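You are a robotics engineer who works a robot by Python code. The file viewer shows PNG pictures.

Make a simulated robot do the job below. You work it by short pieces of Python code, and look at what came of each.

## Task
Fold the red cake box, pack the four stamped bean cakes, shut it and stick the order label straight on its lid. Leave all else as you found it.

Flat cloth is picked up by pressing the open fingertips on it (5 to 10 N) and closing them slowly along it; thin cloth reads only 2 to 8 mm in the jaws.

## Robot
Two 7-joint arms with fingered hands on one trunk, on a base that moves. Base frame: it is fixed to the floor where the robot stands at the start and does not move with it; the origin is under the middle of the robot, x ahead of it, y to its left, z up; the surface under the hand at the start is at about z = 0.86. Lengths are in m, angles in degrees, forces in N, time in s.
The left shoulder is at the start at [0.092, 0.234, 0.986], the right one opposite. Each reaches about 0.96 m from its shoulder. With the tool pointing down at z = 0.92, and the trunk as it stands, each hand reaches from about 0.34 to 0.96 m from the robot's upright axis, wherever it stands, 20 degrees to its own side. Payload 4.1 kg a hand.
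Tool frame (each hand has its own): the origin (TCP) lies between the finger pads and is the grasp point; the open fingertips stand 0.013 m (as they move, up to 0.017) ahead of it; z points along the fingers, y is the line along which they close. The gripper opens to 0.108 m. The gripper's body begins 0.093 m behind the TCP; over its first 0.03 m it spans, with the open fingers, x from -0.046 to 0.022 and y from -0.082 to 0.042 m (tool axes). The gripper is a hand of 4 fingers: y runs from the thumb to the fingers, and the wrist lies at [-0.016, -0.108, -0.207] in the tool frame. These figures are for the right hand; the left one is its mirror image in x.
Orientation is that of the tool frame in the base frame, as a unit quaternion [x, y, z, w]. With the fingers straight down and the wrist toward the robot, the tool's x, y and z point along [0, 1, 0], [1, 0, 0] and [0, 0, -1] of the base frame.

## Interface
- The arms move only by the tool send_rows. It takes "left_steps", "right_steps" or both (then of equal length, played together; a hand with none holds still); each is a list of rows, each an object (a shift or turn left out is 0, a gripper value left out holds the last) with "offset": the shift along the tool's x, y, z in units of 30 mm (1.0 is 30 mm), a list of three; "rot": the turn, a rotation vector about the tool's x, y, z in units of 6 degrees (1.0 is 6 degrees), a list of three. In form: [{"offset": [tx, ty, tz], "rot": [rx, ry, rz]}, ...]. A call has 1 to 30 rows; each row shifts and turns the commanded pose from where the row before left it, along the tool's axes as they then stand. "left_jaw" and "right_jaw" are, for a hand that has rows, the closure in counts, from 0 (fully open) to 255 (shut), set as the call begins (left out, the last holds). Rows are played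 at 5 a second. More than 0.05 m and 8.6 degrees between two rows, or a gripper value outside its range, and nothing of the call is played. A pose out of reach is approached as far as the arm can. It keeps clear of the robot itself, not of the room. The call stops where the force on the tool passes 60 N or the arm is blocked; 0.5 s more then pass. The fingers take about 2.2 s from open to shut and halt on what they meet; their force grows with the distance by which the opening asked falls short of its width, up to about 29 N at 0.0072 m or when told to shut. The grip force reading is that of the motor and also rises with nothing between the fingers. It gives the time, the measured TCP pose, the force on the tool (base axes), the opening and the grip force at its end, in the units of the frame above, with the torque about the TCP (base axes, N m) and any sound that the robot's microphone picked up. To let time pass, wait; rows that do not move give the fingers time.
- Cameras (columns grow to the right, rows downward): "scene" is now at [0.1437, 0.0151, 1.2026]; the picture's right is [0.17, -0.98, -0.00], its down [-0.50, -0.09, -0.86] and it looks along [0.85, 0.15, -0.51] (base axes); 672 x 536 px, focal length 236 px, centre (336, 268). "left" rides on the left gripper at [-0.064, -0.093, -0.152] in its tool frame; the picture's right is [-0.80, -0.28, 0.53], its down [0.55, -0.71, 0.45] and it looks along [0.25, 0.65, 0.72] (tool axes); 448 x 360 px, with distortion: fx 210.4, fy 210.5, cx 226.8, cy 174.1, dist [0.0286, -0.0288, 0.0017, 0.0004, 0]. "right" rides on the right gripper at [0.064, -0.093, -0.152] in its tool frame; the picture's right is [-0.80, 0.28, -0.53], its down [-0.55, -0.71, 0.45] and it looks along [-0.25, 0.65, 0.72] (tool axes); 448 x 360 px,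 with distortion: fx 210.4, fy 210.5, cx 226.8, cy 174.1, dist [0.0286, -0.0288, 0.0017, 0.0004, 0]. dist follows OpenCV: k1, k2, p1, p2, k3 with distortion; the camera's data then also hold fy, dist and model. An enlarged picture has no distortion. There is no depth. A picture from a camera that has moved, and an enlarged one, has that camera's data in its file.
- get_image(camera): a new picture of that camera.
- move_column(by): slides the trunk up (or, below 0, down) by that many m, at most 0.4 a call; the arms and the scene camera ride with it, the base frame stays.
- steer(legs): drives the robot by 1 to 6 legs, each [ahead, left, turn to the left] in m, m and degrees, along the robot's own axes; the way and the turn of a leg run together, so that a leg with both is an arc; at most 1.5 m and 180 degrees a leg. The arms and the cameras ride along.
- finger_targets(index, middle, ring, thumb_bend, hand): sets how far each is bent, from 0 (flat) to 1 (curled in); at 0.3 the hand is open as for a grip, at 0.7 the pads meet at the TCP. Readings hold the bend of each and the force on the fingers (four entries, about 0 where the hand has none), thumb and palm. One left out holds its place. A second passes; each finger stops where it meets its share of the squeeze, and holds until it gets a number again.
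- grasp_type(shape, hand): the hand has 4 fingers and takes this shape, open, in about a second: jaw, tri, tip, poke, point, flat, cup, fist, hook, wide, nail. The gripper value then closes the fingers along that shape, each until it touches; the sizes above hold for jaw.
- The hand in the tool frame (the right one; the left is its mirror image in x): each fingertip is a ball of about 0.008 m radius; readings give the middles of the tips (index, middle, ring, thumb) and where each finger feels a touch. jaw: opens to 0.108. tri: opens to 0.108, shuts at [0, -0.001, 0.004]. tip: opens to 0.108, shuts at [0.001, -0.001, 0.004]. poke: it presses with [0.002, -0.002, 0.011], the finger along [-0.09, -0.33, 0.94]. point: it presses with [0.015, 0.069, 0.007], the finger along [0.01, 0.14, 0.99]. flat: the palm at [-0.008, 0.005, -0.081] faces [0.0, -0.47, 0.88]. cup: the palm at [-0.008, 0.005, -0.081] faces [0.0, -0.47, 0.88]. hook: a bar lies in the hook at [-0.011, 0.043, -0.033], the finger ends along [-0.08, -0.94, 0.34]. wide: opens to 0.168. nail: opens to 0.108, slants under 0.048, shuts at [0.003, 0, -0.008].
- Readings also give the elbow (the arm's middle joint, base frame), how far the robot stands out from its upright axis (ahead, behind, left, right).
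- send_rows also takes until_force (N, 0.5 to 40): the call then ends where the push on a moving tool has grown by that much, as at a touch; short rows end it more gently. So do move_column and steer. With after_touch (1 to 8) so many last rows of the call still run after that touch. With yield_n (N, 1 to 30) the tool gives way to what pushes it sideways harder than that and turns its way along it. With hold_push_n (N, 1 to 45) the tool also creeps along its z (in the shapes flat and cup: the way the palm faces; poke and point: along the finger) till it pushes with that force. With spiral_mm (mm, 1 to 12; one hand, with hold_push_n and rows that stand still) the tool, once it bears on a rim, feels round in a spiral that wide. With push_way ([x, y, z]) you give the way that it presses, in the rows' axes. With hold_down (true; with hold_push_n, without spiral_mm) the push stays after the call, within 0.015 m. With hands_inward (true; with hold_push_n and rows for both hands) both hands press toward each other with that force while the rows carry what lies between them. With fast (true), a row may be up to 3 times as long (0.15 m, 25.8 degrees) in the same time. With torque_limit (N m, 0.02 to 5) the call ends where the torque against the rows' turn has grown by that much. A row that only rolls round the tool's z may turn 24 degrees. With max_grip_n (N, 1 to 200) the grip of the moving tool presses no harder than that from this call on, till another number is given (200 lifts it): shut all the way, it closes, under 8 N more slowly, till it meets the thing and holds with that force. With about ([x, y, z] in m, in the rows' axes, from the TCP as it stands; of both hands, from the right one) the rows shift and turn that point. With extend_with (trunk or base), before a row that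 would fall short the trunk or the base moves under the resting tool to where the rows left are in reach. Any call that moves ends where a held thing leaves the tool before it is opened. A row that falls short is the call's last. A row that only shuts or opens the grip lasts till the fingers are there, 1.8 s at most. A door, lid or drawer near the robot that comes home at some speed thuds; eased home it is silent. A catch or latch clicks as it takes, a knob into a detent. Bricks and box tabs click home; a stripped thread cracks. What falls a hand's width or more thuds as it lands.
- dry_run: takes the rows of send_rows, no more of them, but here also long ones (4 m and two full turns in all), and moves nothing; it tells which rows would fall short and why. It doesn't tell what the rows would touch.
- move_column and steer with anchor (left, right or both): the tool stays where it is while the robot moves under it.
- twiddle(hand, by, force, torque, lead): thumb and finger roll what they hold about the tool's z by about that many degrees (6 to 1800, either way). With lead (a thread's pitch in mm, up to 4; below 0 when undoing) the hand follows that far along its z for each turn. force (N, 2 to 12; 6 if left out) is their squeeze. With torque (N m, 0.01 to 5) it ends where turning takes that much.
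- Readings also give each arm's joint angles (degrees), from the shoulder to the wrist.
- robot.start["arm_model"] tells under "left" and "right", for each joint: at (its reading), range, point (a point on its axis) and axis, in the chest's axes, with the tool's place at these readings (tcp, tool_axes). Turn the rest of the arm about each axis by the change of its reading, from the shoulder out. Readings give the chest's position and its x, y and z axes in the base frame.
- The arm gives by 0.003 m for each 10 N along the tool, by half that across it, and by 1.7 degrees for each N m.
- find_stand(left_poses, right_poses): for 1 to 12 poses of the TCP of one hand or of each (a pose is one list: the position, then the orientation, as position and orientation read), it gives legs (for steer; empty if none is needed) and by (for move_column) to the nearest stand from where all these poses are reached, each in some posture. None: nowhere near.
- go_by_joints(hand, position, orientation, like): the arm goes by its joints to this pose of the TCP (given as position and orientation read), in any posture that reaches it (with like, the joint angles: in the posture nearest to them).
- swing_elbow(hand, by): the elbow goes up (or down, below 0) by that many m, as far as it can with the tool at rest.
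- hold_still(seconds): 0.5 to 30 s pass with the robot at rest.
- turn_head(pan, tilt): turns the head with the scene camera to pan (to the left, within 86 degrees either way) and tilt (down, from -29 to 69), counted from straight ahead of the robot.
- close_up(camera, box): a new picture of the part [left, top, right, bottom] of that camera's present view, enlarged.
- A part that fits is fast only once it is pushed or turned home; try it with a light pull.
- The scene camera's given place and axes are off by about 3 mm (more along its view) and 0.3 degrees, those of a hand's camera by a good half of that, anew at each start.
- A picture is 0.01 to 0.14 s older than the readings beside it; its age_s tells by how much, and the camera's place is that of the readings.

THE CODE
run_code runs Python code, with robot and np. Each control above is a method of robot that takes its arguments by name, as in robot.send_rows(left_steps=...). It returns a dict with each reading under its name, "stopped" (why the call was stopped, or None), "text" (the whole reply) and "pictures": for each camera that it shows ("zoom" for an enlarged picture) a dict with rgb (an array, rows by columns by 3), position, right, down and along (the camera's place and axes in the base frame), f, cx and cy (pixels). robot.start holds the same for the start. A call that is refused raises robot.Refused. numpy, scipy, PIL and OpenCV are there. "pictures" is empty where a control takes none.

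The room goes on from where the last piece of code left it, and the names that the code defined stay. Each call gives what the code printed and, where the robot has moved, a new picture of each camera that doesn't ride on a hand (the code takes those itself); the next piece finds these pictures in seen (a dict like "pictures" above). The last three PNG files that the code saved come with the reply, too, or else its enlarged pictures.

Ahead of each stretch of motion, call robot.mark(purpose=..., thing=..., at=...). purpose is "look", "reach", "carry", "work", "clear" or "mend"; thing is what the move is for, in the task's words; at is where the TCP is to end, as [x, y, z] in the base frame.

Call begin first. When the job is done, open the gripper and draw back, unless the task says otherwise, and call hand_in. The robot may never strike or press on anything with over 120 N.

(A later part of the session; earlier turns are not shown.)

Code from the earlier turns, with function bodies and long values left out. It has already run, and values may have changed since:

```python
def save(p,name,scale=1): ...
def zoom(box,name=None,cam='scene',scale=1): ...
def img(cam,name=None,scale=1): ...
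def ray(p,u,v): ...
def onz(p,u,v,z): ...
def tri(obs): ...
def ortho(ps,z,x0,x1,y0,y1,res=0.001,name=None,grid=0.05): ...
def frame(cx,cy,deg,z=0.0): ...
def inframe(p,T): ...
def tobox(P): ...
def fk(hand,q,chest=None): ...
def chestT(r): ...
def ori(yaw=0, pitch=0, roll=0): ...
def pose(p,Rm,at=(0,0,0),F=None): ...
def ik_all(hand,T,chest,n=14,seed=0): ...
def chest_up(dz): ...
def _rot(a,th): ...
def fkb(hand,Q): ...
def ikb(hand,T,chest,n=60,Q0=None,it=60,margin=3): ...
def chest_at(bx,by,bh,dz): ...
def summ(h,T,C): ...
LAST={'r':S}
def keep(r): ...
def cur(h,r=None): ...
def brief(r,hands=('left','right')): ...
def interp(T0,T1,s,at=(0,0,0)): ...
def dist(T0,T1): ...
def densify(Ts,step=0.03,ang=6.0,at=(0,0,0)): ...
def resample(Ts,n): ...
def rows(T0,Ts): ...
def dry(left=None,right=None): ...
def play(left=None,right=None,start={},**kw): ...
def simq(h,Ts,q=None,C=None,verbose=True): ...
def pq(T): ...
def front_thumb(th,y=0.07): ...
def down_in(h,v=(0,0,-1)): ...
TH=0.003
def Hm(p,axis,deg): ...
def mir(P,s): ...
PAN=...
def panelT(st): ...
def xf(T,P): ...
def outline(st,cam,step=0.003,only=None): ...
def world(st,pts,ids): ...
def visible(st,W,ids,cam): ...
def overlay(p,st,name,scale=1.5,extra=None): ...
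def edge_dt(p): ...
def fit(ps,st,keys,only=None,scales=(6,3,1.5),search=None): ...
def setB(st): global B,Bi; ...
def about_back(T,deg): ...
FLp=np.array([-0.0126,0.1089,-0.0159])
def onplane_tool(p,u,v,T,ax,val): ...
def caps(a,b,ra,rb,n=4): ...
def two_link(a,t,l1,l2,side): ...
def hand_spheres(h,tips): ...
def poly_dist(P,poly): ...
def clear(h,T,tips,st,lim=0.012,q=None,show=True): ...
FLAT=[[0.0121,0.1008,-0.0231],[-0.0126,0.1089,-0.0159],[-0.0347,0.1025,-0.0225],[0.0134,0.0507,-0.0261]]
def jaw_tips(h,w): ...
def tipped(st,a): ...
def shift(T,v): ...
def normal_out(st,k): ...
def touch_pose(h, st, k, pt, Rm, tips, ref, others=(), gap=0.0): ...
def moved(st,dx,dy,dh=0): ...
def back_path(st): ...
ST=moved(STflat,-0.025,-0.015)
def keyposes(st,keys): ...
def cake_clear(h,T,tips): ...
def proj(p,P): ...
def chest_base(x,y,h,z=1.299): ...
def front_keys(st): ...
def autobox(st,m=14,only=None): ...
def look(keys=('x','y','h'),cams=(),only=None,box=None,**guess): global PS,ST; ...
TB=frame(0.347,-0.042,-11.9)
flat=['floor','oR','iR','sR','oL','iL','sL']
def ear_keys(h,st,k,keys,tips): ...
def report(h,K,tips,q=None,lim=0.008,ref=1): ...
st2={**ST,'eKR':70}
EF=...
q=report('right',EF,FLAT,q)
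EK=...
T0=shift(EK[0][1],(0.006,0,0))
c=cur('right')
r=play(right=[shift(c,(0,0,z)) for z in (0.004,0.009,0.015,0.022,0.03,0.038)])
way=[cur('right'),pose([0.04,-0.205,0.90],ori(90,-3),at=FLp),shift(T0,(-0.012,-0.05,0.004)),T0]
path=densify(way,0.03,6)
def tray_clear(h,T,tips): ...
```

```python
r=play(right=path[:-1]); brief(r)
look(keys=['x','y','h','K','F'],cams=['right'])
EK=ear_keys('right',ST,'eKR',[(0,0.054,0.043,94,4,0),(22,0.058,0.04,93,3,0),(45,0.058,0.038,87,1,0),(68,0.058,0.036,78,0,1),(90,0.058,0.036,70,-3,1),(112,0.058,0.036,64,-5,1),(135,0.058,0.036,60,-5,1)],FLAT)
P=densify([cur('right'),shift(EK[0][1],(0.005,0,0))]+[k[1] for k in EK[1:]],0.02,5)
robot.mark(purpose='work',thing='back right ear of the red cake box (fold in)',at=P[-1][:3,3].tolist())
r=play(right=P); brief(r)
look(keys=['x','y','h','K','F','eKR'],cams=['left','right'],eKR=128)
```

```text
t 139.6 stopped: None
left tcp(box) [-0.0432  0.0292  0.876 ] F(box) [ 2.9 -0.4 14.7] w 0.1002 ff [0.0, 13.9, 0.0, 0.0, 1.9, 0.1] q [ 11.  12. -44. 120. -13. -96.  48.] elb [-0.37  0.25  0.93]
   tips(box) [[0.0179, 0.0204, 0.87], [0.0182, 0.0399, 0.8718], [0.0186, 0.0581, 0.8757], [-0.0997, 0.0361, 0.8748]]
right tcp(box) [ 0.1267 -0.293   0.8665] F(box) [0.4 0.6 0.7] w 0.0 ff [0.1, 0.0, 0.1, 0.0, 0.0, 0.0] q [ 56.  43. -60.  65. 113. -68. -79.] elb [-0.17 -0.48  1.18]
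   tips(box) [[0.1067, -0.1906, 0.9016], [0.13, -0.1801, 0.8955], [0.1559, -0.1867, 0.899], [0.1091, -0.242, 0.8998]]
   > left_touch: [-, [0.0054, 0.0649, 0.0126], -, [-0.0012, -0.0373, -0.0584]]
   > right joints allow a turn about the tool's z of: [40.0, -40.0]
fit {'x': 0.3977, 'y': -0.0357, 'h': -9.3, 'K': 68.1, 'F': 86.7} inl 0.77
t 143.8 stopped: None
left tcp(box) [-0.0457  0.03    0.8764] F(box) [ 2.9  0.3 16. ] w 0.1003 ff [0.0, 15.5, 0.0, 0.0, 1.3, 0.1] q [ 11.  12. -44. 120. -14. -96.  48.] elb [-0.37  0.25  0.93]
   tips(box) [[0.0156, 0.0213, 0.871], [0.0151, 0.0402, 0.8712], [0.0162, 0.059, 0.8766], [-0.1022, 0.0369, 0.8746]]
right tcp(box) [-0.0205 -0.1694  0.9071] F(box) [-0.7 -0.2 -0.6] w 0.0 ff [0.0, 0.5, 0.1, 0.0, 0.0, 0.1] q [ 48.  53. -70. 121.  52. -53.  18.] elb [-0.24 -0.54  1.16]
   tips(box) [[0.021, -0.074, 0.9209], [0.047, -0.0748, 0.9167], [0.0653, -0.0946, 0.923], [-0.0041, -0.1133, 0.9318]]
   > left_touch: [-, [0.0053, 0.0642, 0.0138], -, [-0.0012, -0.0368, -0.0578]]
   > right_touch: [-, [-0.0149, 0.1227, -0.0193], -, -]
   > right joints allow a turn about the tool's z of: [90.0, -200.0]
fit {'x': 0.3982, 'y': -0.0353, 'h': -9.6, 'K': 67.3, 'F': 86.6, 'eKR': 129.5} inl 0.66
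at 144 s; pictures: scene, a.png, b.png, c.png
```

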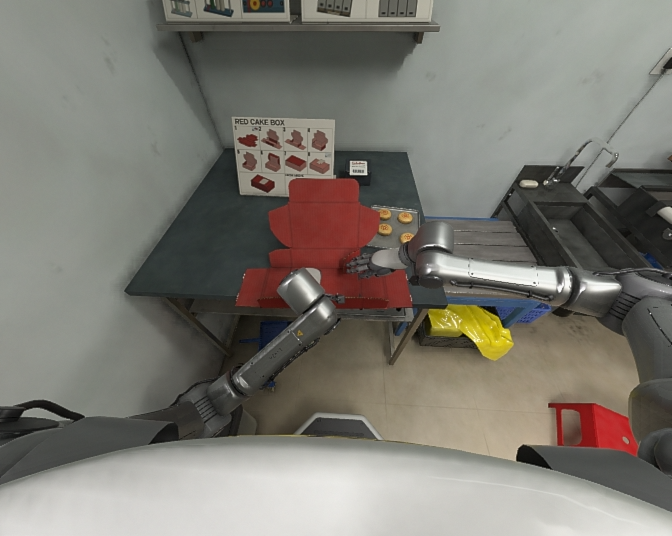

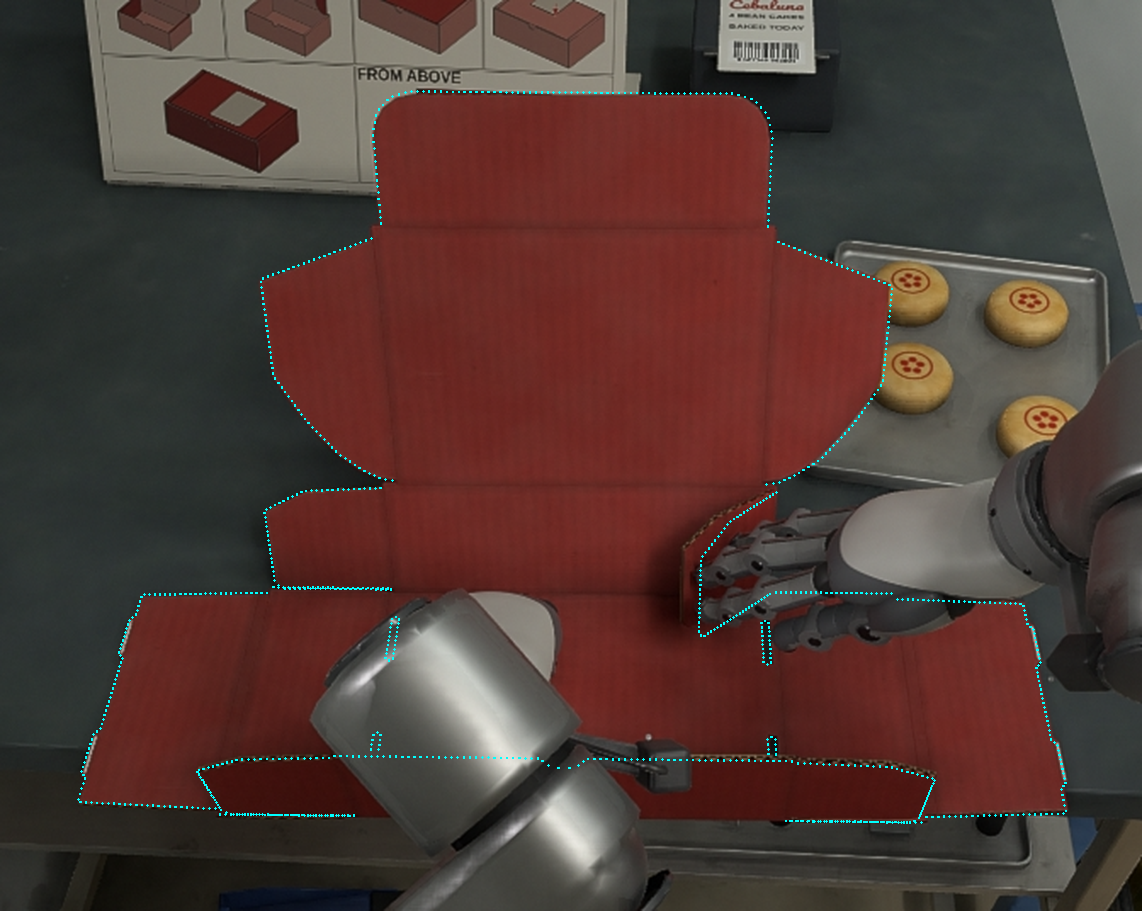

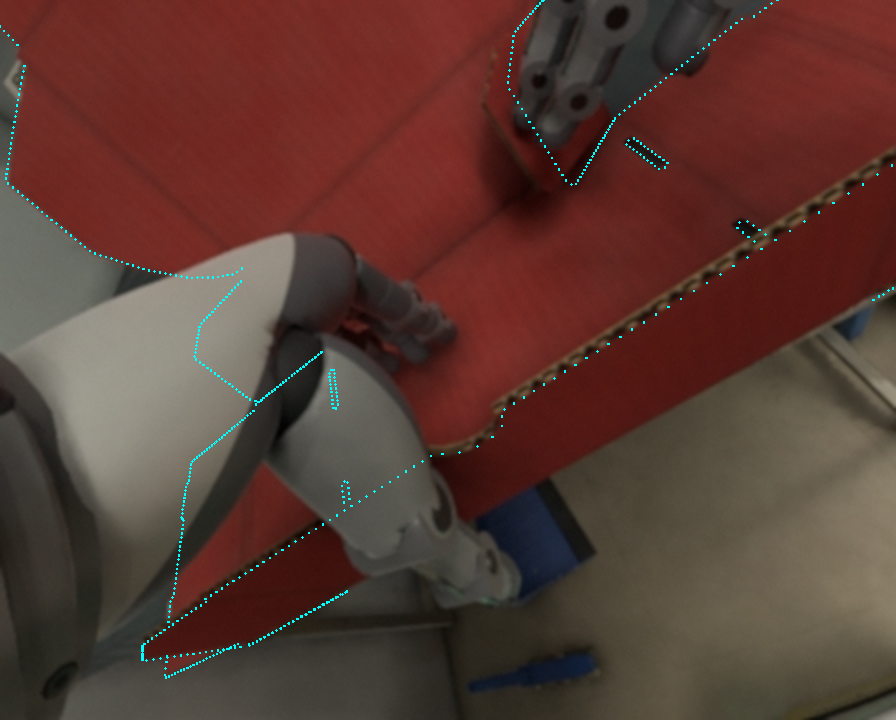

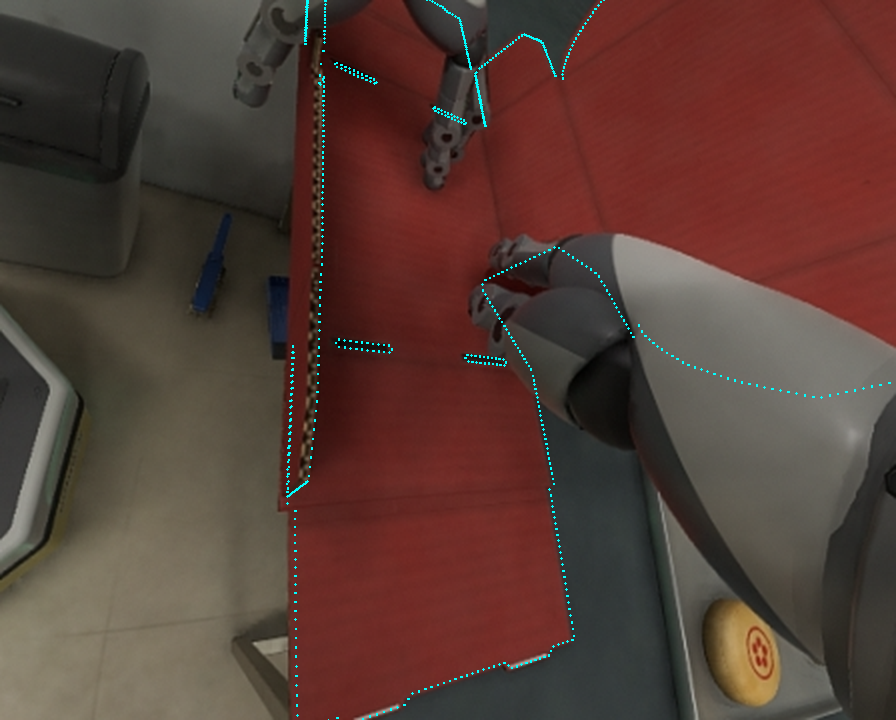

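```python
ST=fit(PS[:2],{**ST,'eKR':148},['eKR'],only=['eKR']); print(LAST['r']['right_fingertips'])
EF=ear_keys('right',{**ST,'eKR':76},'eFR',[(0,0.056,0.042,62,-5,2),(22,0.058,0.042,66,-5,2),(45,0.058,0.042,72,-5,2),(68,0.058,0.042,80,-5,1),(90,0.058,0.042,86,-5,1),(112,0.058,0.042,88,-5,0),(130,0.058,0.042,90,-5,0),(146,0.058,0.042,92,-5,0)],FLAT)
way=[cur('right'),EK[5][1],EK[4][1],pose([0.02,-0.165,0.91],ori(70,-3),at=FLp),pose([-0.03,-0.22,0.905],ori(66,-4),at=FLp),pose([-0.11,-0.215,0.90],ori(62,-5),at=FLp),shift(EF[0][1],(-0.012,-0.01,0))]
path=densify(way,0.03,6)
for T in path[4:]: print(tobox(xf(T,FLAT[1])).round(3),clear('right',T,FLAT,{**ST,'eKR':76},0.006))
dry(right=path+[k[1] for k in EF])
```

```text
fit {'eKR': 141.4} inl 0.82
[[0.0121, 0.1016, -0.0229], [-0.0108, 0.1144, -0.0199], [-0.0366, 0.1059, -0.0254], [0.014, 0.0543, -0.0297]]
[ 0.02  -0.165  0.91 ] []
[ 0.003 -0.183  0.908] []
[-0.013 -0.202  0.907] []
[-0.03  -0.22   0.905] []
[-0.057 -0.218  0.903] []
[-0.083 -0.217  0.902] []
[-0.11  -0.215  0.9  ] []
[-0.114 -0.191  0.897] []
[-0.118 -0.166  0.895] []
every row is in reach
right fingertips at the last pose, as now bent (base frame): [[0.347, -0.1, 0.903], [0.373, -0.09, 0.899], [0.396, -0.101, 0.905], [0.339, -0.146, 0.914]]
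at 147 s; pictures: scene
```

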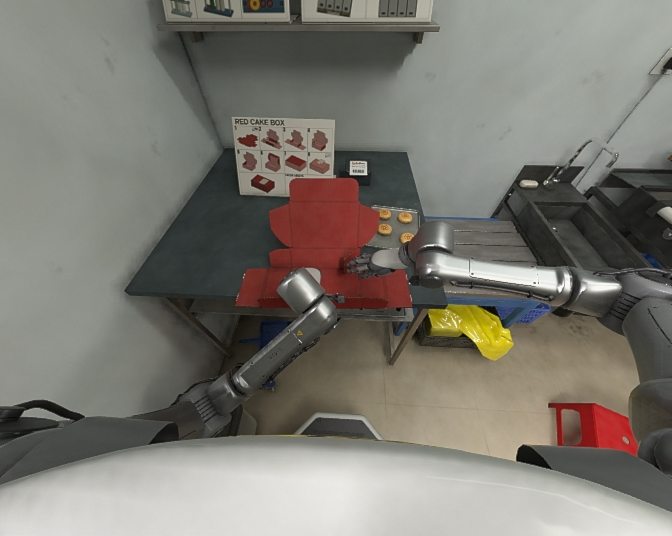

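```python
robot.mark(purpose='reach',thing='front right ear of the red cake box',at=path[-1][:3,3].tolist())
r=play(right=path); brief(r)
look(keys=['x','y','h','K','F','eKR'],cams=['left','right'],eKR=76)
```

```text
t 149.8 stopped: None
left tcp(box) [-0.0466  0.0289  0.8761] F(box) [ 1.4 -0.1 16.1] w 0.1002 ff [0.1, 15.7, 0.0, 0.0, 1.3, 0.0] q [ 11.  12. -44. 120. -13. -96.  48.] elb [-0.37  0.25  0.93]
   tips(box) [[0.0146, 0.0204, 0.8705], [0.0153, 0.0403, 0.8721], [0.0151, 0.0582, 0.8762], [-0.1031, 0.0356, 0.8744]]
right tcp(box) [-0.182  -0.2588  0.8887] F(box) [-0.5  0.1  0.2] w 0.0 ff [0.0, 0.0, 0.0, 0.0, 0.0, 0.0] q [ 26.  72. -69. 142.  36. -48.  18.] elb [-0.38 -0.63  1.18]
   tips(box) [[-0.1442, -0.1619, 0.9025], [-0.1182, -0.1619, 0.8995], [-0.0991, -0.1808, 0.9047], [-0.1677, -0.2021, 0.9135]]
   > left_touch: [-, [0.0057, 0.0645, 0.0116], -, [-0.0004, -0.0371, -0.058]]
   > right joints allow a turn about the tool's z of: [40.0, -230.0]
fit {'x': 0.3988, 'y': -0.0357, 'h': -9.4, 'K': 63.5, 'F': 86.1, 'eKR': 77.0} inl 0.66
at 151 s; pictures: scene, a.png, b.png, c.png
```

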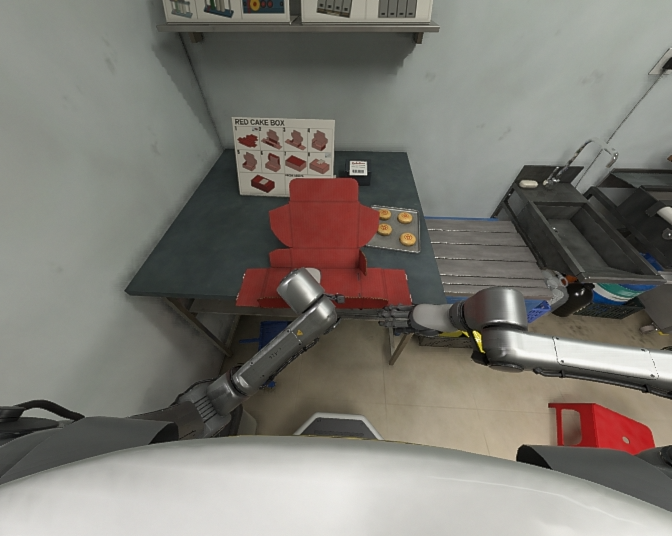

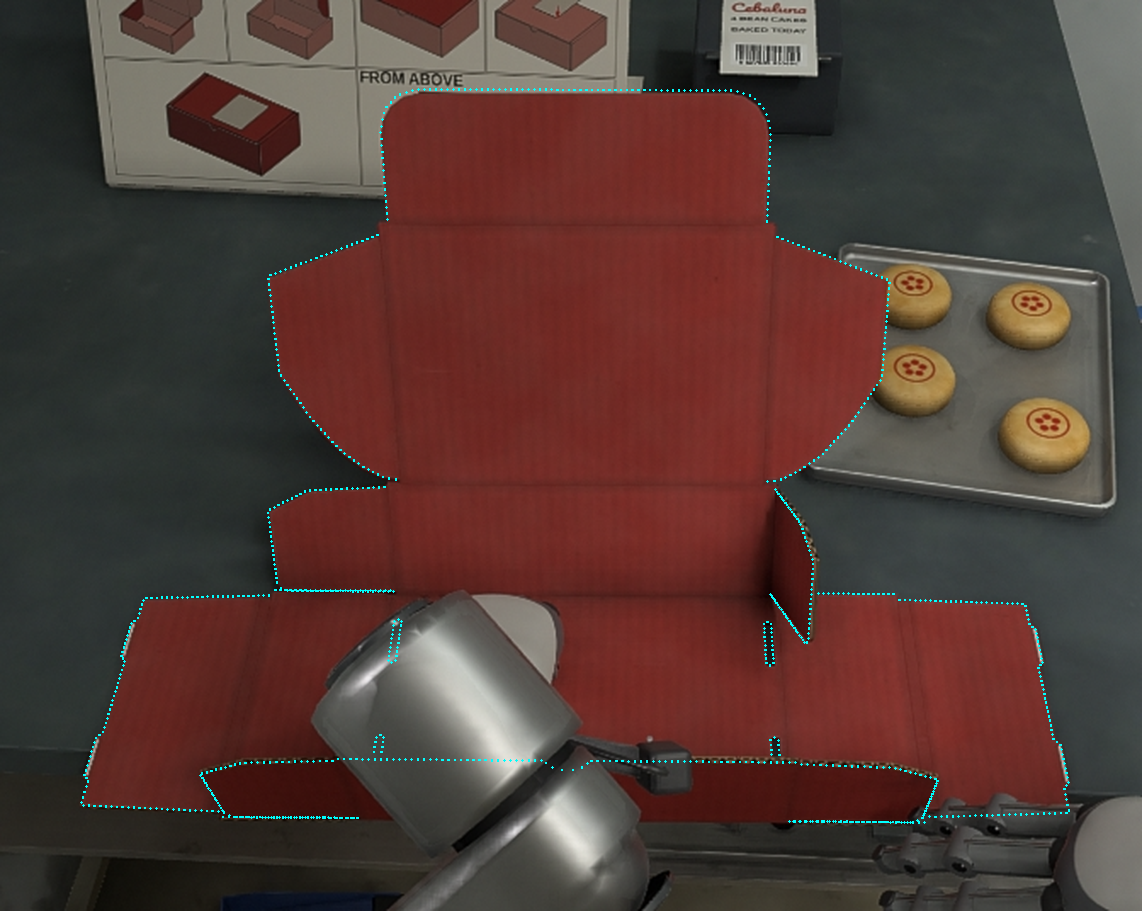

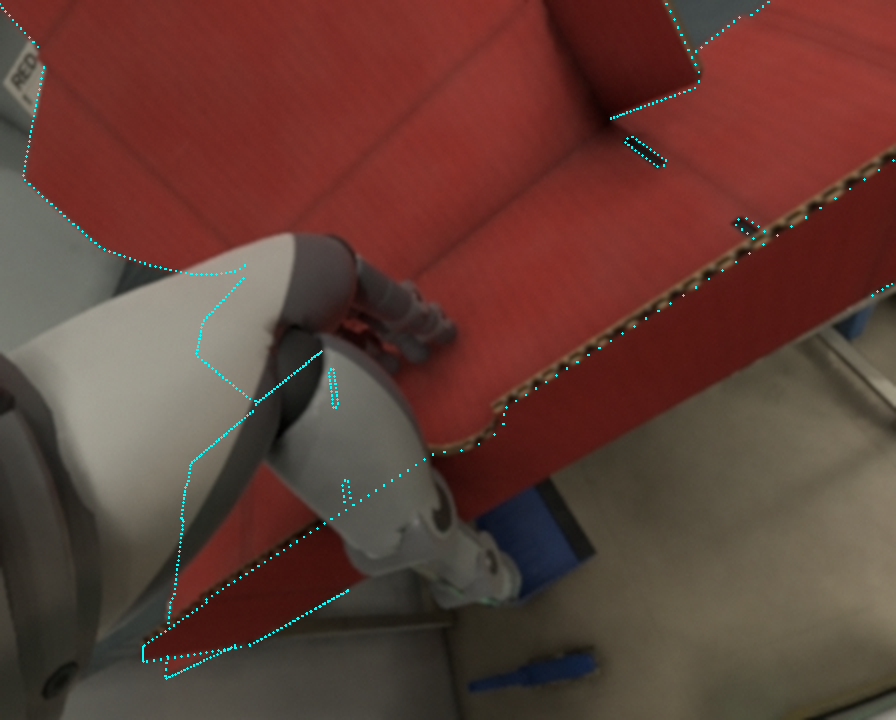

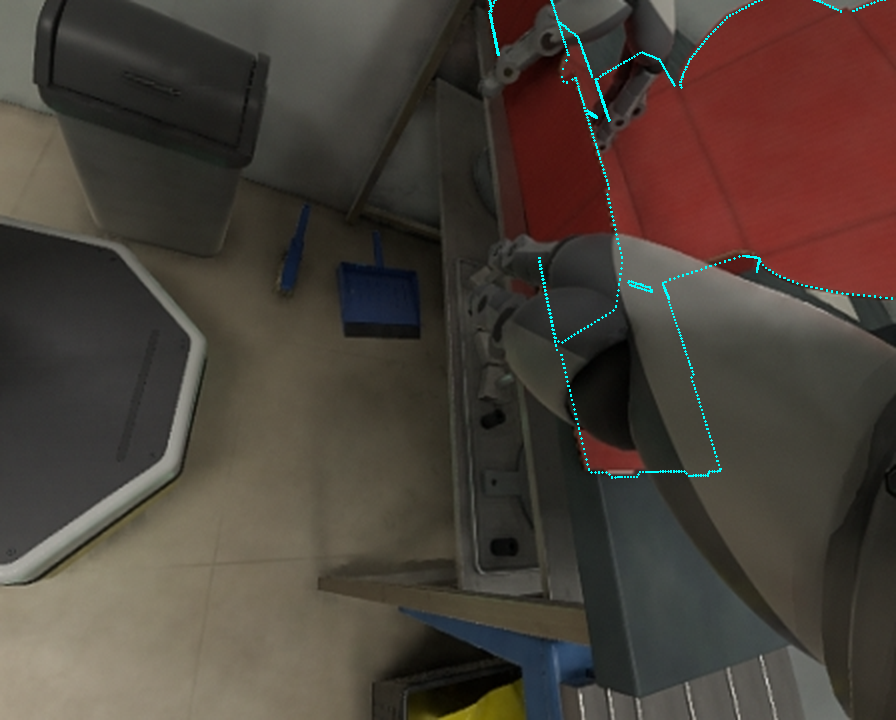

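```python
EF=ear_keys('right',ST,'eFR',[(0,0.056,0.042,62,-5,2),(22,0.058,0.042,66,-5,2),(45,0.058,0.042,72,-5,2),(68,0.058,0.042,80,-5,1),(90,0.058,0.042,86,-5,1),(112,0.058,0.042,88,-5,0),(130,0.058,0.042,90,-5,0),(146,0.058,0.042,92,-5,0)],FLAT)
P=densify([cur('right')]+[k[1] for k in EF],0.022,6)
robot.mark(purpose='work',thing='front right ear of the red cake box (fold in)',at=P[-1][:3,3].tolist())
r=play(right=P+[P[-1]]*2); brief(r)
look(keys=['x','y','h','K','F','eKR','eFR'],cams=['left','right'],eFR=146)
```

```text
t 154.3 stopped: None
left tcp(box) [-0.0487  0.0282  0.8754] F(box) [-1.9 -0.9 16.7] w 0.1003 ff [0.0, 15.8, 0.0, 0.0, 1.5, 0.0] q [ 11.  12. -44. 120. -13. -96.  48.] elb [-0.37  0.25  0.93]
   tips(box) [[0.0125, 0.0194, 0.8698], [0.0132, 0.0386, 0.8713], [0.0132, 0.0572, 0.8755], [-0.1052, 0.0351, 0.8737]]
right tcp(box) [-0.0224 -0.1725  0.8894] F(box) [ 0.  -0.3  0.1] w 0.0 ff [0.6, 0.0, 0.0, 0.0, 0.0, 0.0] q [ 57.  52. -76. 113.  84. -49. -29.] elb [-0.2  -0.53  1.2 ]
   tips(box) [[-0.0384, -0.067, 0.9064], [-0.0142, -0.0536, 0.9017], [0.0091, -0.0633, 0.9056], [-0.0385, -0.1165, 0.9145]]
   > left_mean force: [-1.19, -0.47, 16.24]
   > left_touch: [-, [0.0045, 0.0656, 0.0133], -, [-0.0007, -0.0368, -0.0581]]
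   > right_mean force: [0.48, -0.43, -0.28]
   > right_touch: [[0.0165, 0.1128, -0.0266], -, -, -]
   > right joints allow a turn about the tool's z of: [120.0, -180.0]
fit {'x': 0.3979, 'y': -0.0348, 'h': -9.7, 'K': 63.4, 'F': 87.4, 'eKR': 73.3, 'eFR': 149.9} inl 0.63
at 155 s; pictures: scene, a.png, b.png, c.png
```

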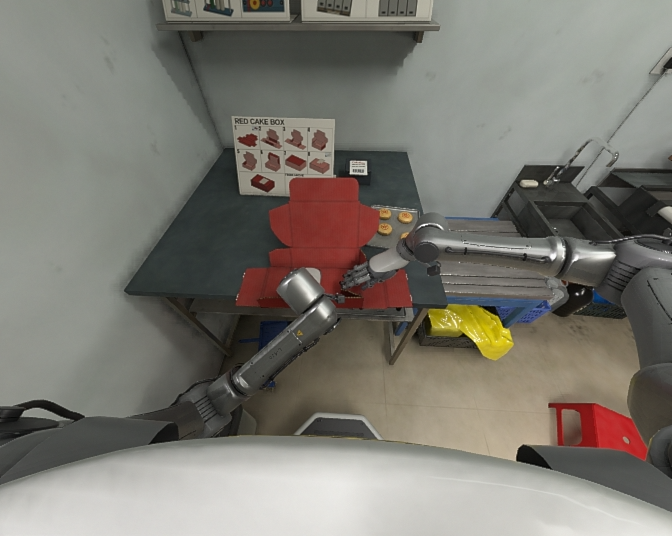

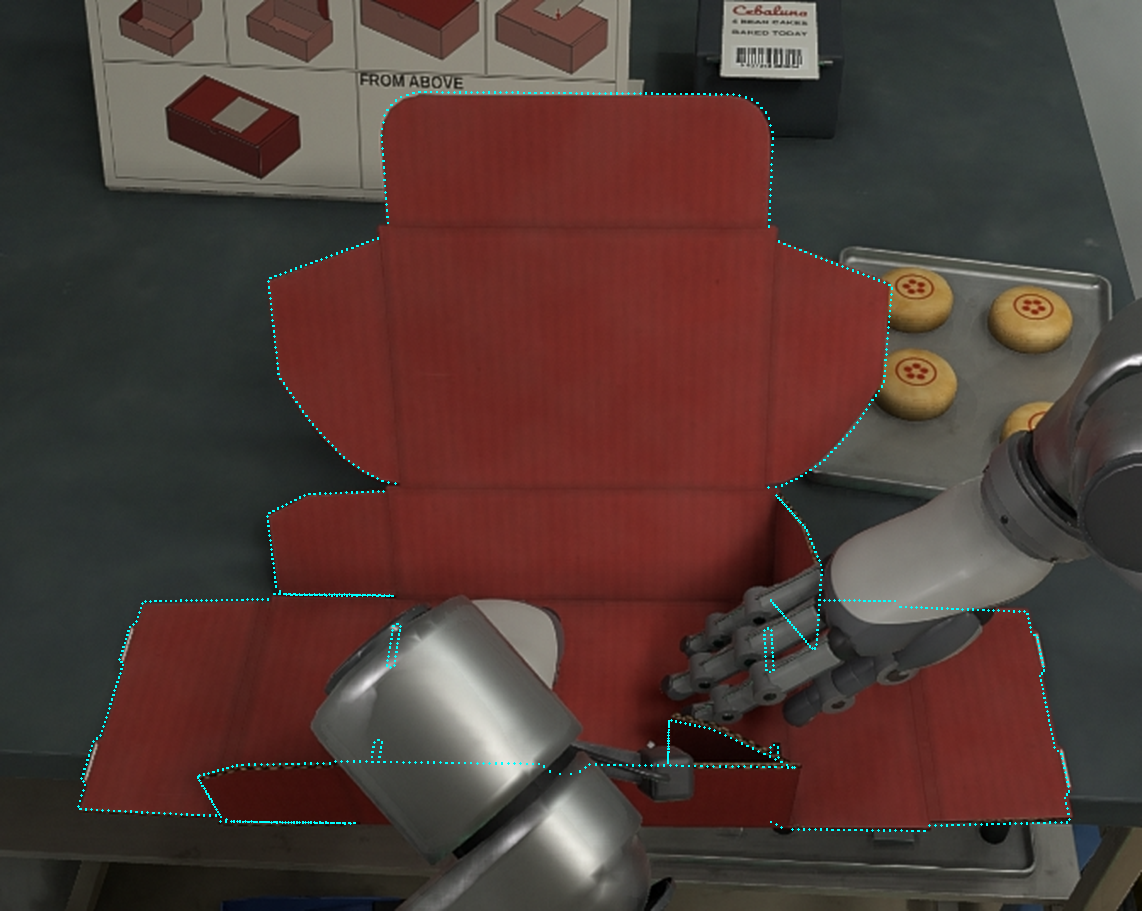

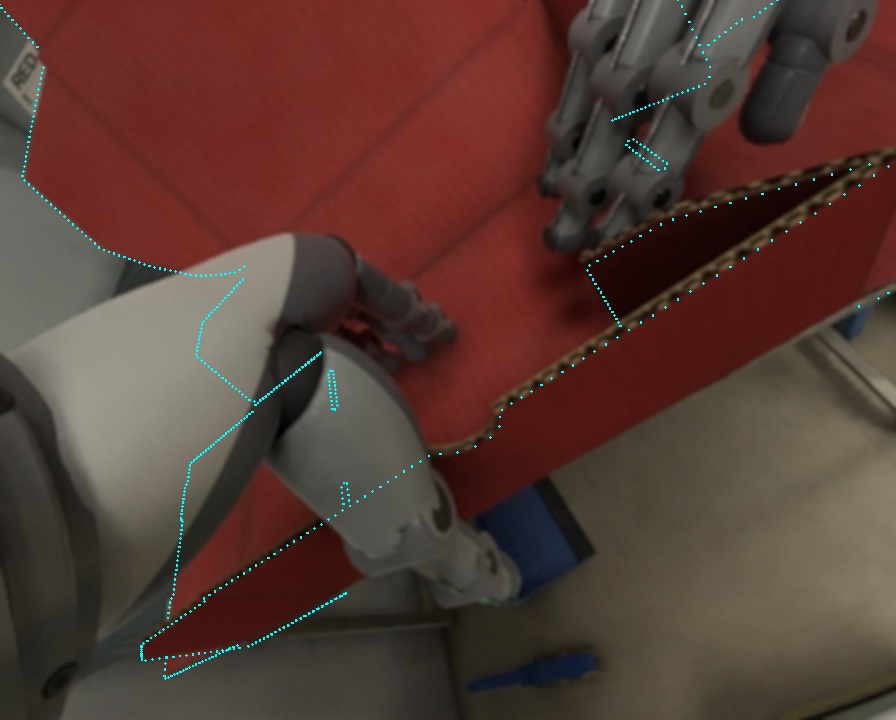

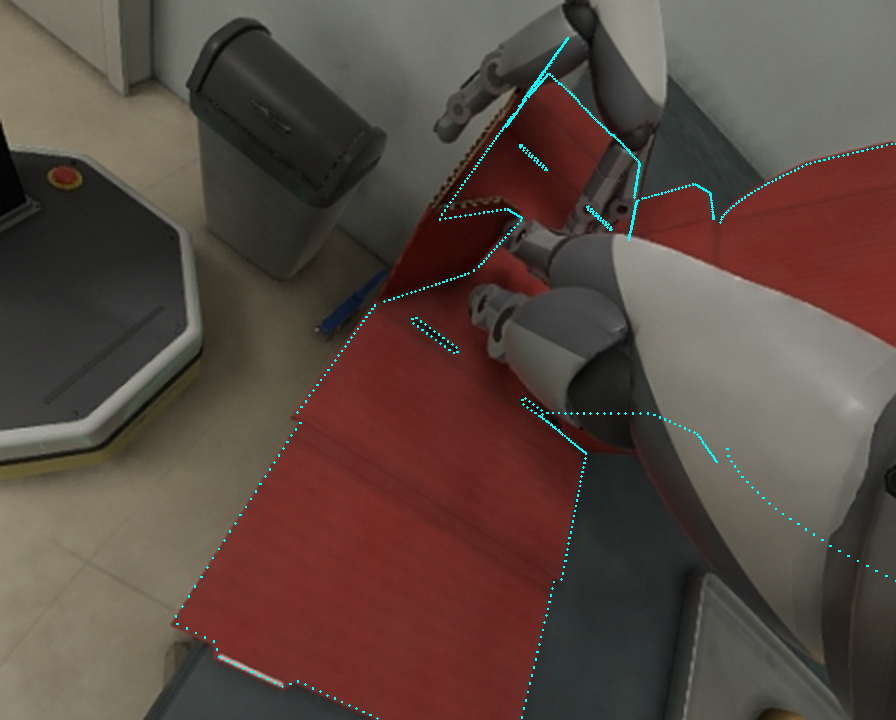

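```python
def side_state(st,sd,beta,alpha):
    return {**st,'o'+sd:beta,'s'+sd:alpha/2,'i'+sd:alpha/2}
def side_keys(h,st,keys):
    sd='R' if h=='right' else 'L'; sy=-1 if sd=='R' else 1; out=[]
    for beta,alpha,d,x,yaw,pit,w,ref in keys:
        s=side_state(st,sd,beta,alpha); tips=jaw_tips(h,w)
        T,info=touch_pose(h,s,'i'+sd,(x,sy*(0.1985+d)),ori(-sy*yaw,pit),tips,ref)
        out.append(((beta,alpha,w),T,info,s))
    return out
st3={**ST,'eKR':75,'eFR':82}
KS=side_keys('right',st3,[(-3,0,0.045,-0.062,25,55,0.108,2),(8,6,0.045,-0.060,25,55,0.108,2),(20,12,0.045,-0.045,30,54,0.10,2),(35,18,0.045,-0.035,45,50,0.08,2),(50,20,0.05,-0.02,62,44,0.06,1),(68,20,0.052,-0.01,78,36,0.05,1),(88,22,0.055,0,90,28,0.05,1),
 (90,45,0.056,0,90,24,0.05,1),(90,70,0.056,0,90,20,0.05,1),(90,90,0.056,0,90,16,0.05,1),(90,112,0.055,0,90,10,0.05,1),(90,135,0.053,0,90,2,0.046,1),(90,158,0.05,0,90,-2,0.028,1),(90,178,0.048,0,90,0,0.011,1)])
q=report('right',KS,lambda a:jaw_tips('right',a[2]),lim=0.012)
```

```text
(-3, 0, 0.108) (10, ('iR', 'ring')) [-0.067 -0.225  0.832] [[-21.0, 24.0, -32.0, 101.0, 14.0, 21.0, -4.0]] [(-133, 'table', 'thumb tip'), (-129, 'table', 'thumb'), (-96, 'table', 'wrist'), (-93, 'table', 'camera'), (-70, 'table', 'palm'), (-35, 'table', 'index tip')]
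(8, 6, 0.108) (12, ('iR', 'middle')) [-0.065 -0.229  0.86 ] [[-22.0, 25.0, -30.0, 106.0, 14.0, 17.0, -3.0]] [(-106, 'table', 'thumb tip'), (-102, 'table', 'thumb'), (-69, 'table', 'wrist'), (-65, 'table', 'camera'), (-42, 'table', 'palm'), (-7, 'table', 'index tip')]
(20, 12, 0.1) (23, ('iR', 'middle')) [-0.051 -0.232  0.883] [[-18.0, 31.0, -31.0, 110.0, 15.0, 14.0, 2.0]] [(-75, 'table', 'thumb tip'), (-71, 'table', 'thumb'), (-36, 'table', 'wrist'), (-34, 'table', 'camera'), (-12, 'table', 'palm'), (0, 'iR', 'middle')]
(35, 18, 0.08) (21, ('iR', 'index tip')) [-0.046 -0.22   0.922] [[-7.0, 50.0, -40.0, 115.0, 19.0, 12.0, 13.0]] [(-16, 'table', 'thumb tip'), (-12, 'table', 'thumb'), (1, 'iR', 'index'), (1, 'iR', 'index tip'), (3, 'iR', 'middle'), (11, 'iR', 'middle tip')]
(50, 20, 0.06) (8, ('iR', 'index tip')) [-0.02  -0.202  0.964] [[21.0, 67.0, -63.0, 114.0, 22.0, 18.0, 26.0]] [(0, 'iR', 'index tip'), (2, 'iR', 'index'), (8, 'iR', 'middle'), (8, 'iR', 'middle tip')]
(68, 20, 0.05) (4, ('iR', 'index tip')) [-0.01  -0.162  0.987] [[53.0, 69.0, -91.0, 109.0, 14.0, 26.0, 42.0]] [(0, 'iR', 'index tip'), (4, 'iR', 'index'), (4, 'iR', 'middle tip'), (6, 'iR', 'middle'), (10, 'iR', 'ring tip')]
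(88, 22, 0.05) (0, None) [ 0.    -0.11   0.996] [[72.0, 60.0, -106.0, 101.0, 7.0, 31.0, 54.0]] [(0, 'iR', 'index tip'), (0, 'iR', 'middle tip'), (3, 'iR', 'ring tip'), (4, 'iR', 'middle'), (6, 'iR', 'index'), (7, 'iR', 'ring')]
(90, 45, 0.05) (0, None) [ 0.    -0.083  0.987] [[75.0, 57.0, -108.0, 102.0, 6.0, 26.0, 58.0]] [(0, 'iR', 'index tip'), (0, 'iR', 'middle tip'), (4, 'iR', 'ring tip'), (7, 'iR', 'middle'), (8, 'iR', 'index'), (11, 'iR', 'ring')]
(90, 70, 0.05) (0, None) [ 0.    -0.065  0.968] [[78.0, 53.0, -111.0, 102.0, 5.0, 22.0, 60.0]] [(0, 'iR', 'index tip'), (0, 'iR', 'middle tip'), (4, 'iR', 'ring tip'), (5, 'iR', 'thumb tip'), (5, 'sR', 'thumb tip'), (6, 'oR', 'thumb tip'), (9, 'iR', 'index')]
(90, 90, 0.05) (0, None) [ 0.    -0.057  0.949] [[80.0, 50.0, -115.0, 101.0, 4.0, 19.0, 62.0]] [(-6, 'oR', 'thumb tip'), (-5, 'sR', 'thumb tip'), (0, 'iR', 'index tip'), (0, 'iR', 'middle tip'), (1, 'iR', 'thumb tip'), (1, 'oR', 'thumb'), (1, 'sR', 'thumb')]
(90, 112, 0.05) (0, None) [ 0.    -0.058  0.926] [[84.0, 47.0, -120.0, 100.0, 3.0, 16.0, 65.0]] [(-7, 'eFR', 'thumb tip'), (-4, 'oR', 'thumb tip'), (-3, 'eFR', 'thumb'), (0, 'iR', 'index tip'), (0, 'iR', 'middle tip'), (0, 'oR', 'thumb'), (3, 'iR', 'ring tip')]
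(90, 135, 0.046) (45, ('iR', 'thumb tip')) [ 0.    -0.036  0.938] [[95.0, 40.0, -128.0, 101.0, 5.0, 12.0, 74.0]] [(1, 'iR', 'thumb tip'), (3, 'iR', 'thumb'), (3, 'sR', 'thumb'), (4, 'sR', 'thumb tip'), (9, 'oR', 'thumb'), (11, 'oR', 'thumb tip')]
(90, 158, 0.028) (44, ('iR', 'thumb')) [-0.    -0.043  0.909] [[96.0, 36.0, -131.0, 99.0, 5.0, 10.0, 75.0]] [(0, 'iR', 'thumb'), (0, 'sR', 'thumb'), (4, 'iR', 'thumb tip'), (6, 'oR', 'thumb')]
(90, 178, 0.011) (62, ('iR', 'thumb')) [ 0.    -0.038  0.889] [[91.0, 35.0, -128.0, 96.0, 5.0, 10.0, 73.0]] [(0, 'iR', 'thumb'), (0, 'sR', 'thumb'), (6, 'oR', 'thumb')]
at 155 s; pictures: none, as the robot has not moved
```

```python
TBi=np.linalg.inv(TB)
def clear(h,T,tips,st,lim=0.012,q=None):
    Sp,N=hand_spheres(h,tips); W=xf(T,Sp[:,:3]); rad=Sp[:,3]
    if q is not None:
        _,pts,axs=fk(h,q,chestT(LAST['r'])); w=pts[5]; c=w+axs[5]*(np.dot(pts[4]-w,axs[5]))
        ex=np.array(caps(c+(c-w)*0.15,c,0.045,0.045,2)+caps(c,pts[4],0.045,0.04,6)+caps(pts[4],pts[3],0.045,0.06,4)); W=np.r_[W,ex[:,:3]]; rad=np.r_[rad,ex[:,3]]; N=np.r_[N,['arm']*len(ex)]
    Ts=panelT(st); out=[]
    for k,v in PAN.items():
        d=poly_dist(xf(np.linalg.inv(Ts[k]),W),v[3])-rad-TH/2
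        for n in set(N[d<lim]): out.append((round(float(d[N==n].min())*1000),k,str(n)))
    P=xf(TBi,W); lo=np.array([0.003,-0.368,0.825]); hi=np.array([1.0,0.66,0.859])
    e=np.maximum(lo-P,P-hi); d=np.linalg.norm(np.maximum(e,0),axis=1)+np.minimum(e.max(1),0)-rad
    for n in set(N[d<lim]): out.append((round(float(d[N==n].min())*1000),'table',str(n)))
    out.sort()
    return out[:7]
KS=side_keys('right',st3,[(-3,0,0.045,-0.062,15,56,0.108,1),(6,4,0.045,-0.062,15,56,0.108,1),(16,9,0.045,-0.058,18,55,0.108,1),(27,15,0.045,-0.05,28,53,0.09,1),(38,19,0.047,-0.04,42,49,0.07,1),(52,20,0.05,-0.025,60,43,0.058,1),(68,20,0.052,-0.01,78,36,0.058,1),(88,22,0.052,0,90,30,0.058,1)])
q=report('right',KS,lambda a:jaw_tips('right',a[2]),lim=0.015)
print('table edge x at y=-0.24:',tobox(xf(TB,[0.004,-0.22,0])))
```

```text
(-3, 0, 0.108) (12, ('iR', 'ring')) [-0.062 -0.242  0.832] [[-25.0, 11.0, -22.0, 98.0, 1.0, 21.0, 1.0]] [(-3, 'table', 'ring tip'), (-1, 'table', 'middle tip'), (0, 'iR', 'middle'), (0, 'iR', 'ring'), (4, 'table', 'ring'), (6, 'table', 'index tip'), (6, 'table', 'middle')]
(6, 4, 0.108) (11, ('iR', 'middle')) [-0.062 -0.246  0.857] [[-26.0, 11.0, -22.0, 103.0, 0.0, 18.0, 2.0]] [(-3, 'table', 'ring tip'), (-1, 'table', 'middle tip'), (0, 'iR', 'middle'), (4, 'iR', 'ring'), (5, 'table', 'index tip'), (5, 'table', 'ring'), (6, 'iR', 'index')]
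(16, 9, 0.108) (12, ('iR', 'middle')) [-0.058 -0.245  0.883] [[-26.0, 16.0, -23.0, 108.0, -0.0, 13.0, 5.0]] [(0, 'iR', 'middle'), (3, 'iR', 'index'), (5, 'iR', 'index tip'), (9, 'iR', 'ring'), (12, 'iR', 'middle tip')]
(27, 15, 0.09) (14, ('iR', 'middle')) [-0.05  -0.238  0.91 ] [[-21.0, 29.0, -27.0, 114.0, 2.0, 8.0, 13.0]] [(0, 'iR', 'middle'), (1, 'iR', 'index'), (3, 'iR', 'index tip'), (14, 'iR', 'middle tip')]
(38, 19, 0.07) (12, ('iR', 'index')) [-0.04  -0.224  0.939] [[-9.0, 47.0, -36.0, 118.0, 8.0, 6.0, 23.0]] [(1, 'iR', 'index'), (1, 'iR', 'index tip'), (6, 'iR', 'middle'), (12, 'iR', 'middle tip')]
(52, 20, 0.058) (9, ('iR', 'index tip')) [-0.025 -0.2    0.966] [[16.0, 65.0, -57.0, 116.0, 14.0, 14.0, 33.0]] [(0, 'iR', 'index tip'), (2, 'iR', 'index'), (9, 'iR', 'middle'), (9, 'iR', 'middle tip')]
(68, 20, 0.058) (4, ('iR', 'index tip')) [-0.01  -0.162  0.987] [[50.0, 68.0, -88.0, 107.0, 9.0, 27.0, 47.0]] [(0, 'iR', 'index tip'), (4, 'iR', 'index'), (4, 'iR', 'middle tip'), (6, 'iR', 'middle'), (10, 'iR', 'ring tip'), (13, 'iR', 'ring')]
(88, 22, 0.058) (0, None) [ 0.    -0.111  0.993] [[67.0, 60.0, -101.0, 99.0, 3.0, 33.0, 56.0]] [(0, 'iR', 'index tip'), (0, 'iR', 'middle tip'), (3, 'iR', 'ring tip'), (5, 'iR', 'middle'), (6, 'iR', 'index'), (8, 'iR', 'ring')]
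table edge x at y=-0.24: [-0.0533 -0.2357  0.    ]
at 155 s; pictures: none, as the robot has not moved
```

```python
JR=jaw_tips('right',0.108); MID_R=JR[1]
Tm=pose([-0.045,-0.20,0.94],ori(70,10),at=FLp)
way=[cur('right'),EF[5][1],EF[4][1],pose([-0.02,-0.16,0.912],ori(82,-2),at=FLp),Tm]
path=densify(way,0.025,6)
Tpre=pose([-0.098,-0.243,0.845],ori(15,56),at=MID_R)
path2=densify([Tm,pose([-0.09,-0.245,0.925],ori(42,34),at=MID_R),Tpre],0.03,7)
o=simq('right',path+path2)
print([clear('right',T,FLAT,st3,0.006) for T in path[3:]])
print([clear('right',T,JR,st3,0.012,q=qq[0]) for T,qq in zip([Tm]+path2,o[len(path)-1:])])
dry(right=path+path2)
```

```text
[ 57.  54. -75. 112.  85. -49. -29.] [-0.2  -0.54  1.2 ]
    [ 54.  62. -74. 118.  83. -47. -26.] [-0.24 -0.58  1.22]
    [ 46.  71. -72. 123.  84. -36. -27.] [-0.3  -0.62  1.23]
    [ 30.  79. -67. 130.  69. -17. -14.] [-0.37 -0.65  1.23]
    [ -3.  68. -42. 131.  36. -13.   6.] [-0.49 -0.63  1.13]
    [-22.  46. -30. 128.  21.  -8.   3.] [-0.61 -0.54  1.03]
    [-29.  22. -27. 113.  14.  12.  -8.] [-0.66 -0.4   0.97]
    [-30.  16. -26. 106.  15.  20. -12.] [-0.66 -0.36  0.96]
[[(-7, 'eFR', 'middle tip'), (-2, 'eFR', 'middle'), (2, 'eFR', 'index tip'), (2, 'eFR', 'ring tip')], [], [], [], [], []]
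[[], [], [], [], [], [], [], [], [], [], [(11, 'iR', 'ring tip')], []]
every row is in reach
right fingertips at the last pose, as now bent (base frame): [[0.257, -0.236, 0.892], [0.269, -0.259, 0.905], [0.262, -0.283, 0.898], [0.226, -0.237, 0.856]]
at 157 s; pictures: scene
```

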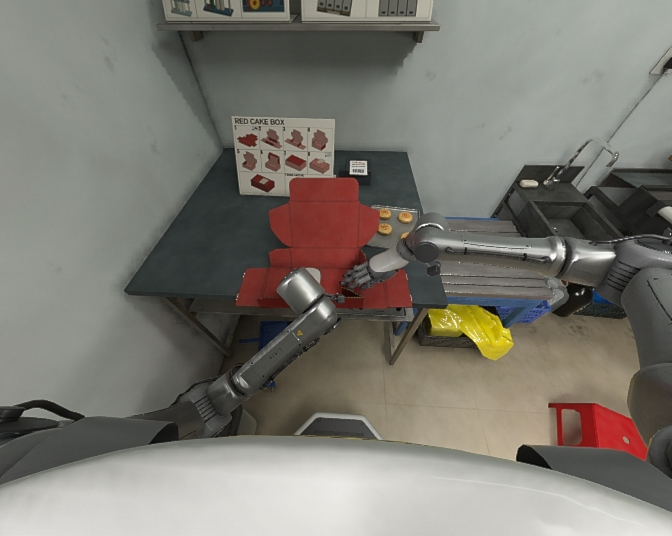

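```python
robot.mark(purpose='reach',thing='right side wall of the red cake box',at=Tpre[:3,3].tolist())
r=play(right=path); r=keep(robot.grasp_type(shape='jaw',hand='right'))
r=play(right=path2,start={'right':Tm}); brief(r); print(r['right_fingertips'])
look(keys=['x','y','h','K','F','eKR','eFR'],cams=['left','right'],eFR=82)
```

```text
t 164.2 stopped: None
left tcp(box) [-0.048   0.0273  0.8756] F(box) [-0.7 -0.3 16.1] w 0.1003 ff [0.1, 15.9, 0.0, 0.0, 1.2, 0.1] q [ 11.  12. -44. 120. -13. -96.  47.] elb [-0.37  0.24  0.93]
   tips(box) [[0.0133, 0.0188, 0.8699], [0.0142, 0.0385, 0.8711], [0.0137, 0.0566, 0.8755], [-0.1045, 0.0339, 0.8741]]
right tcp(box) [-0.137  -0.2447  0.796 ] F(box) [-0.5 -0.1  0.8] w 0.1053 ff [0.0, 0.0, 0.0, 0.1, 0.1, 0.1] q [-29.  16. -27. 106.  17.  20. -14.] elb [-0.66 -0.36  0.96]
   tips(box) [[-0.1035, -0.2275, 0.8412], [-0.097, -0.2435, 0.8439], [-0.0959, -0.2613, 0.8491], [-0.1663, -0.2597, 0.7444]]
   > left_touch: [-, [0.0049, 0.0638, 0.0127], -, [-0.0008, -0.0368, -0.0567]]
   > right joints allow a turn about the tool's z of: [30.0, -260.0]
[[0.0078, 0.0581, 0.0054], [-0.0094, 0.0615, 0.0056], [-0.0268, 0.0638, -0.0003], [-0.0068, -0.0608, 0.0021]]
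fit {'x': 0.3985, 'y': -0.0353, 'h': -9.7, 'K': 63.2, 'F': 86.7, 'eKR': 76.7, 'eFR': 83.0} inl 0.68
at 165 s; pictures: scene, a.png, b.png, c.png
```

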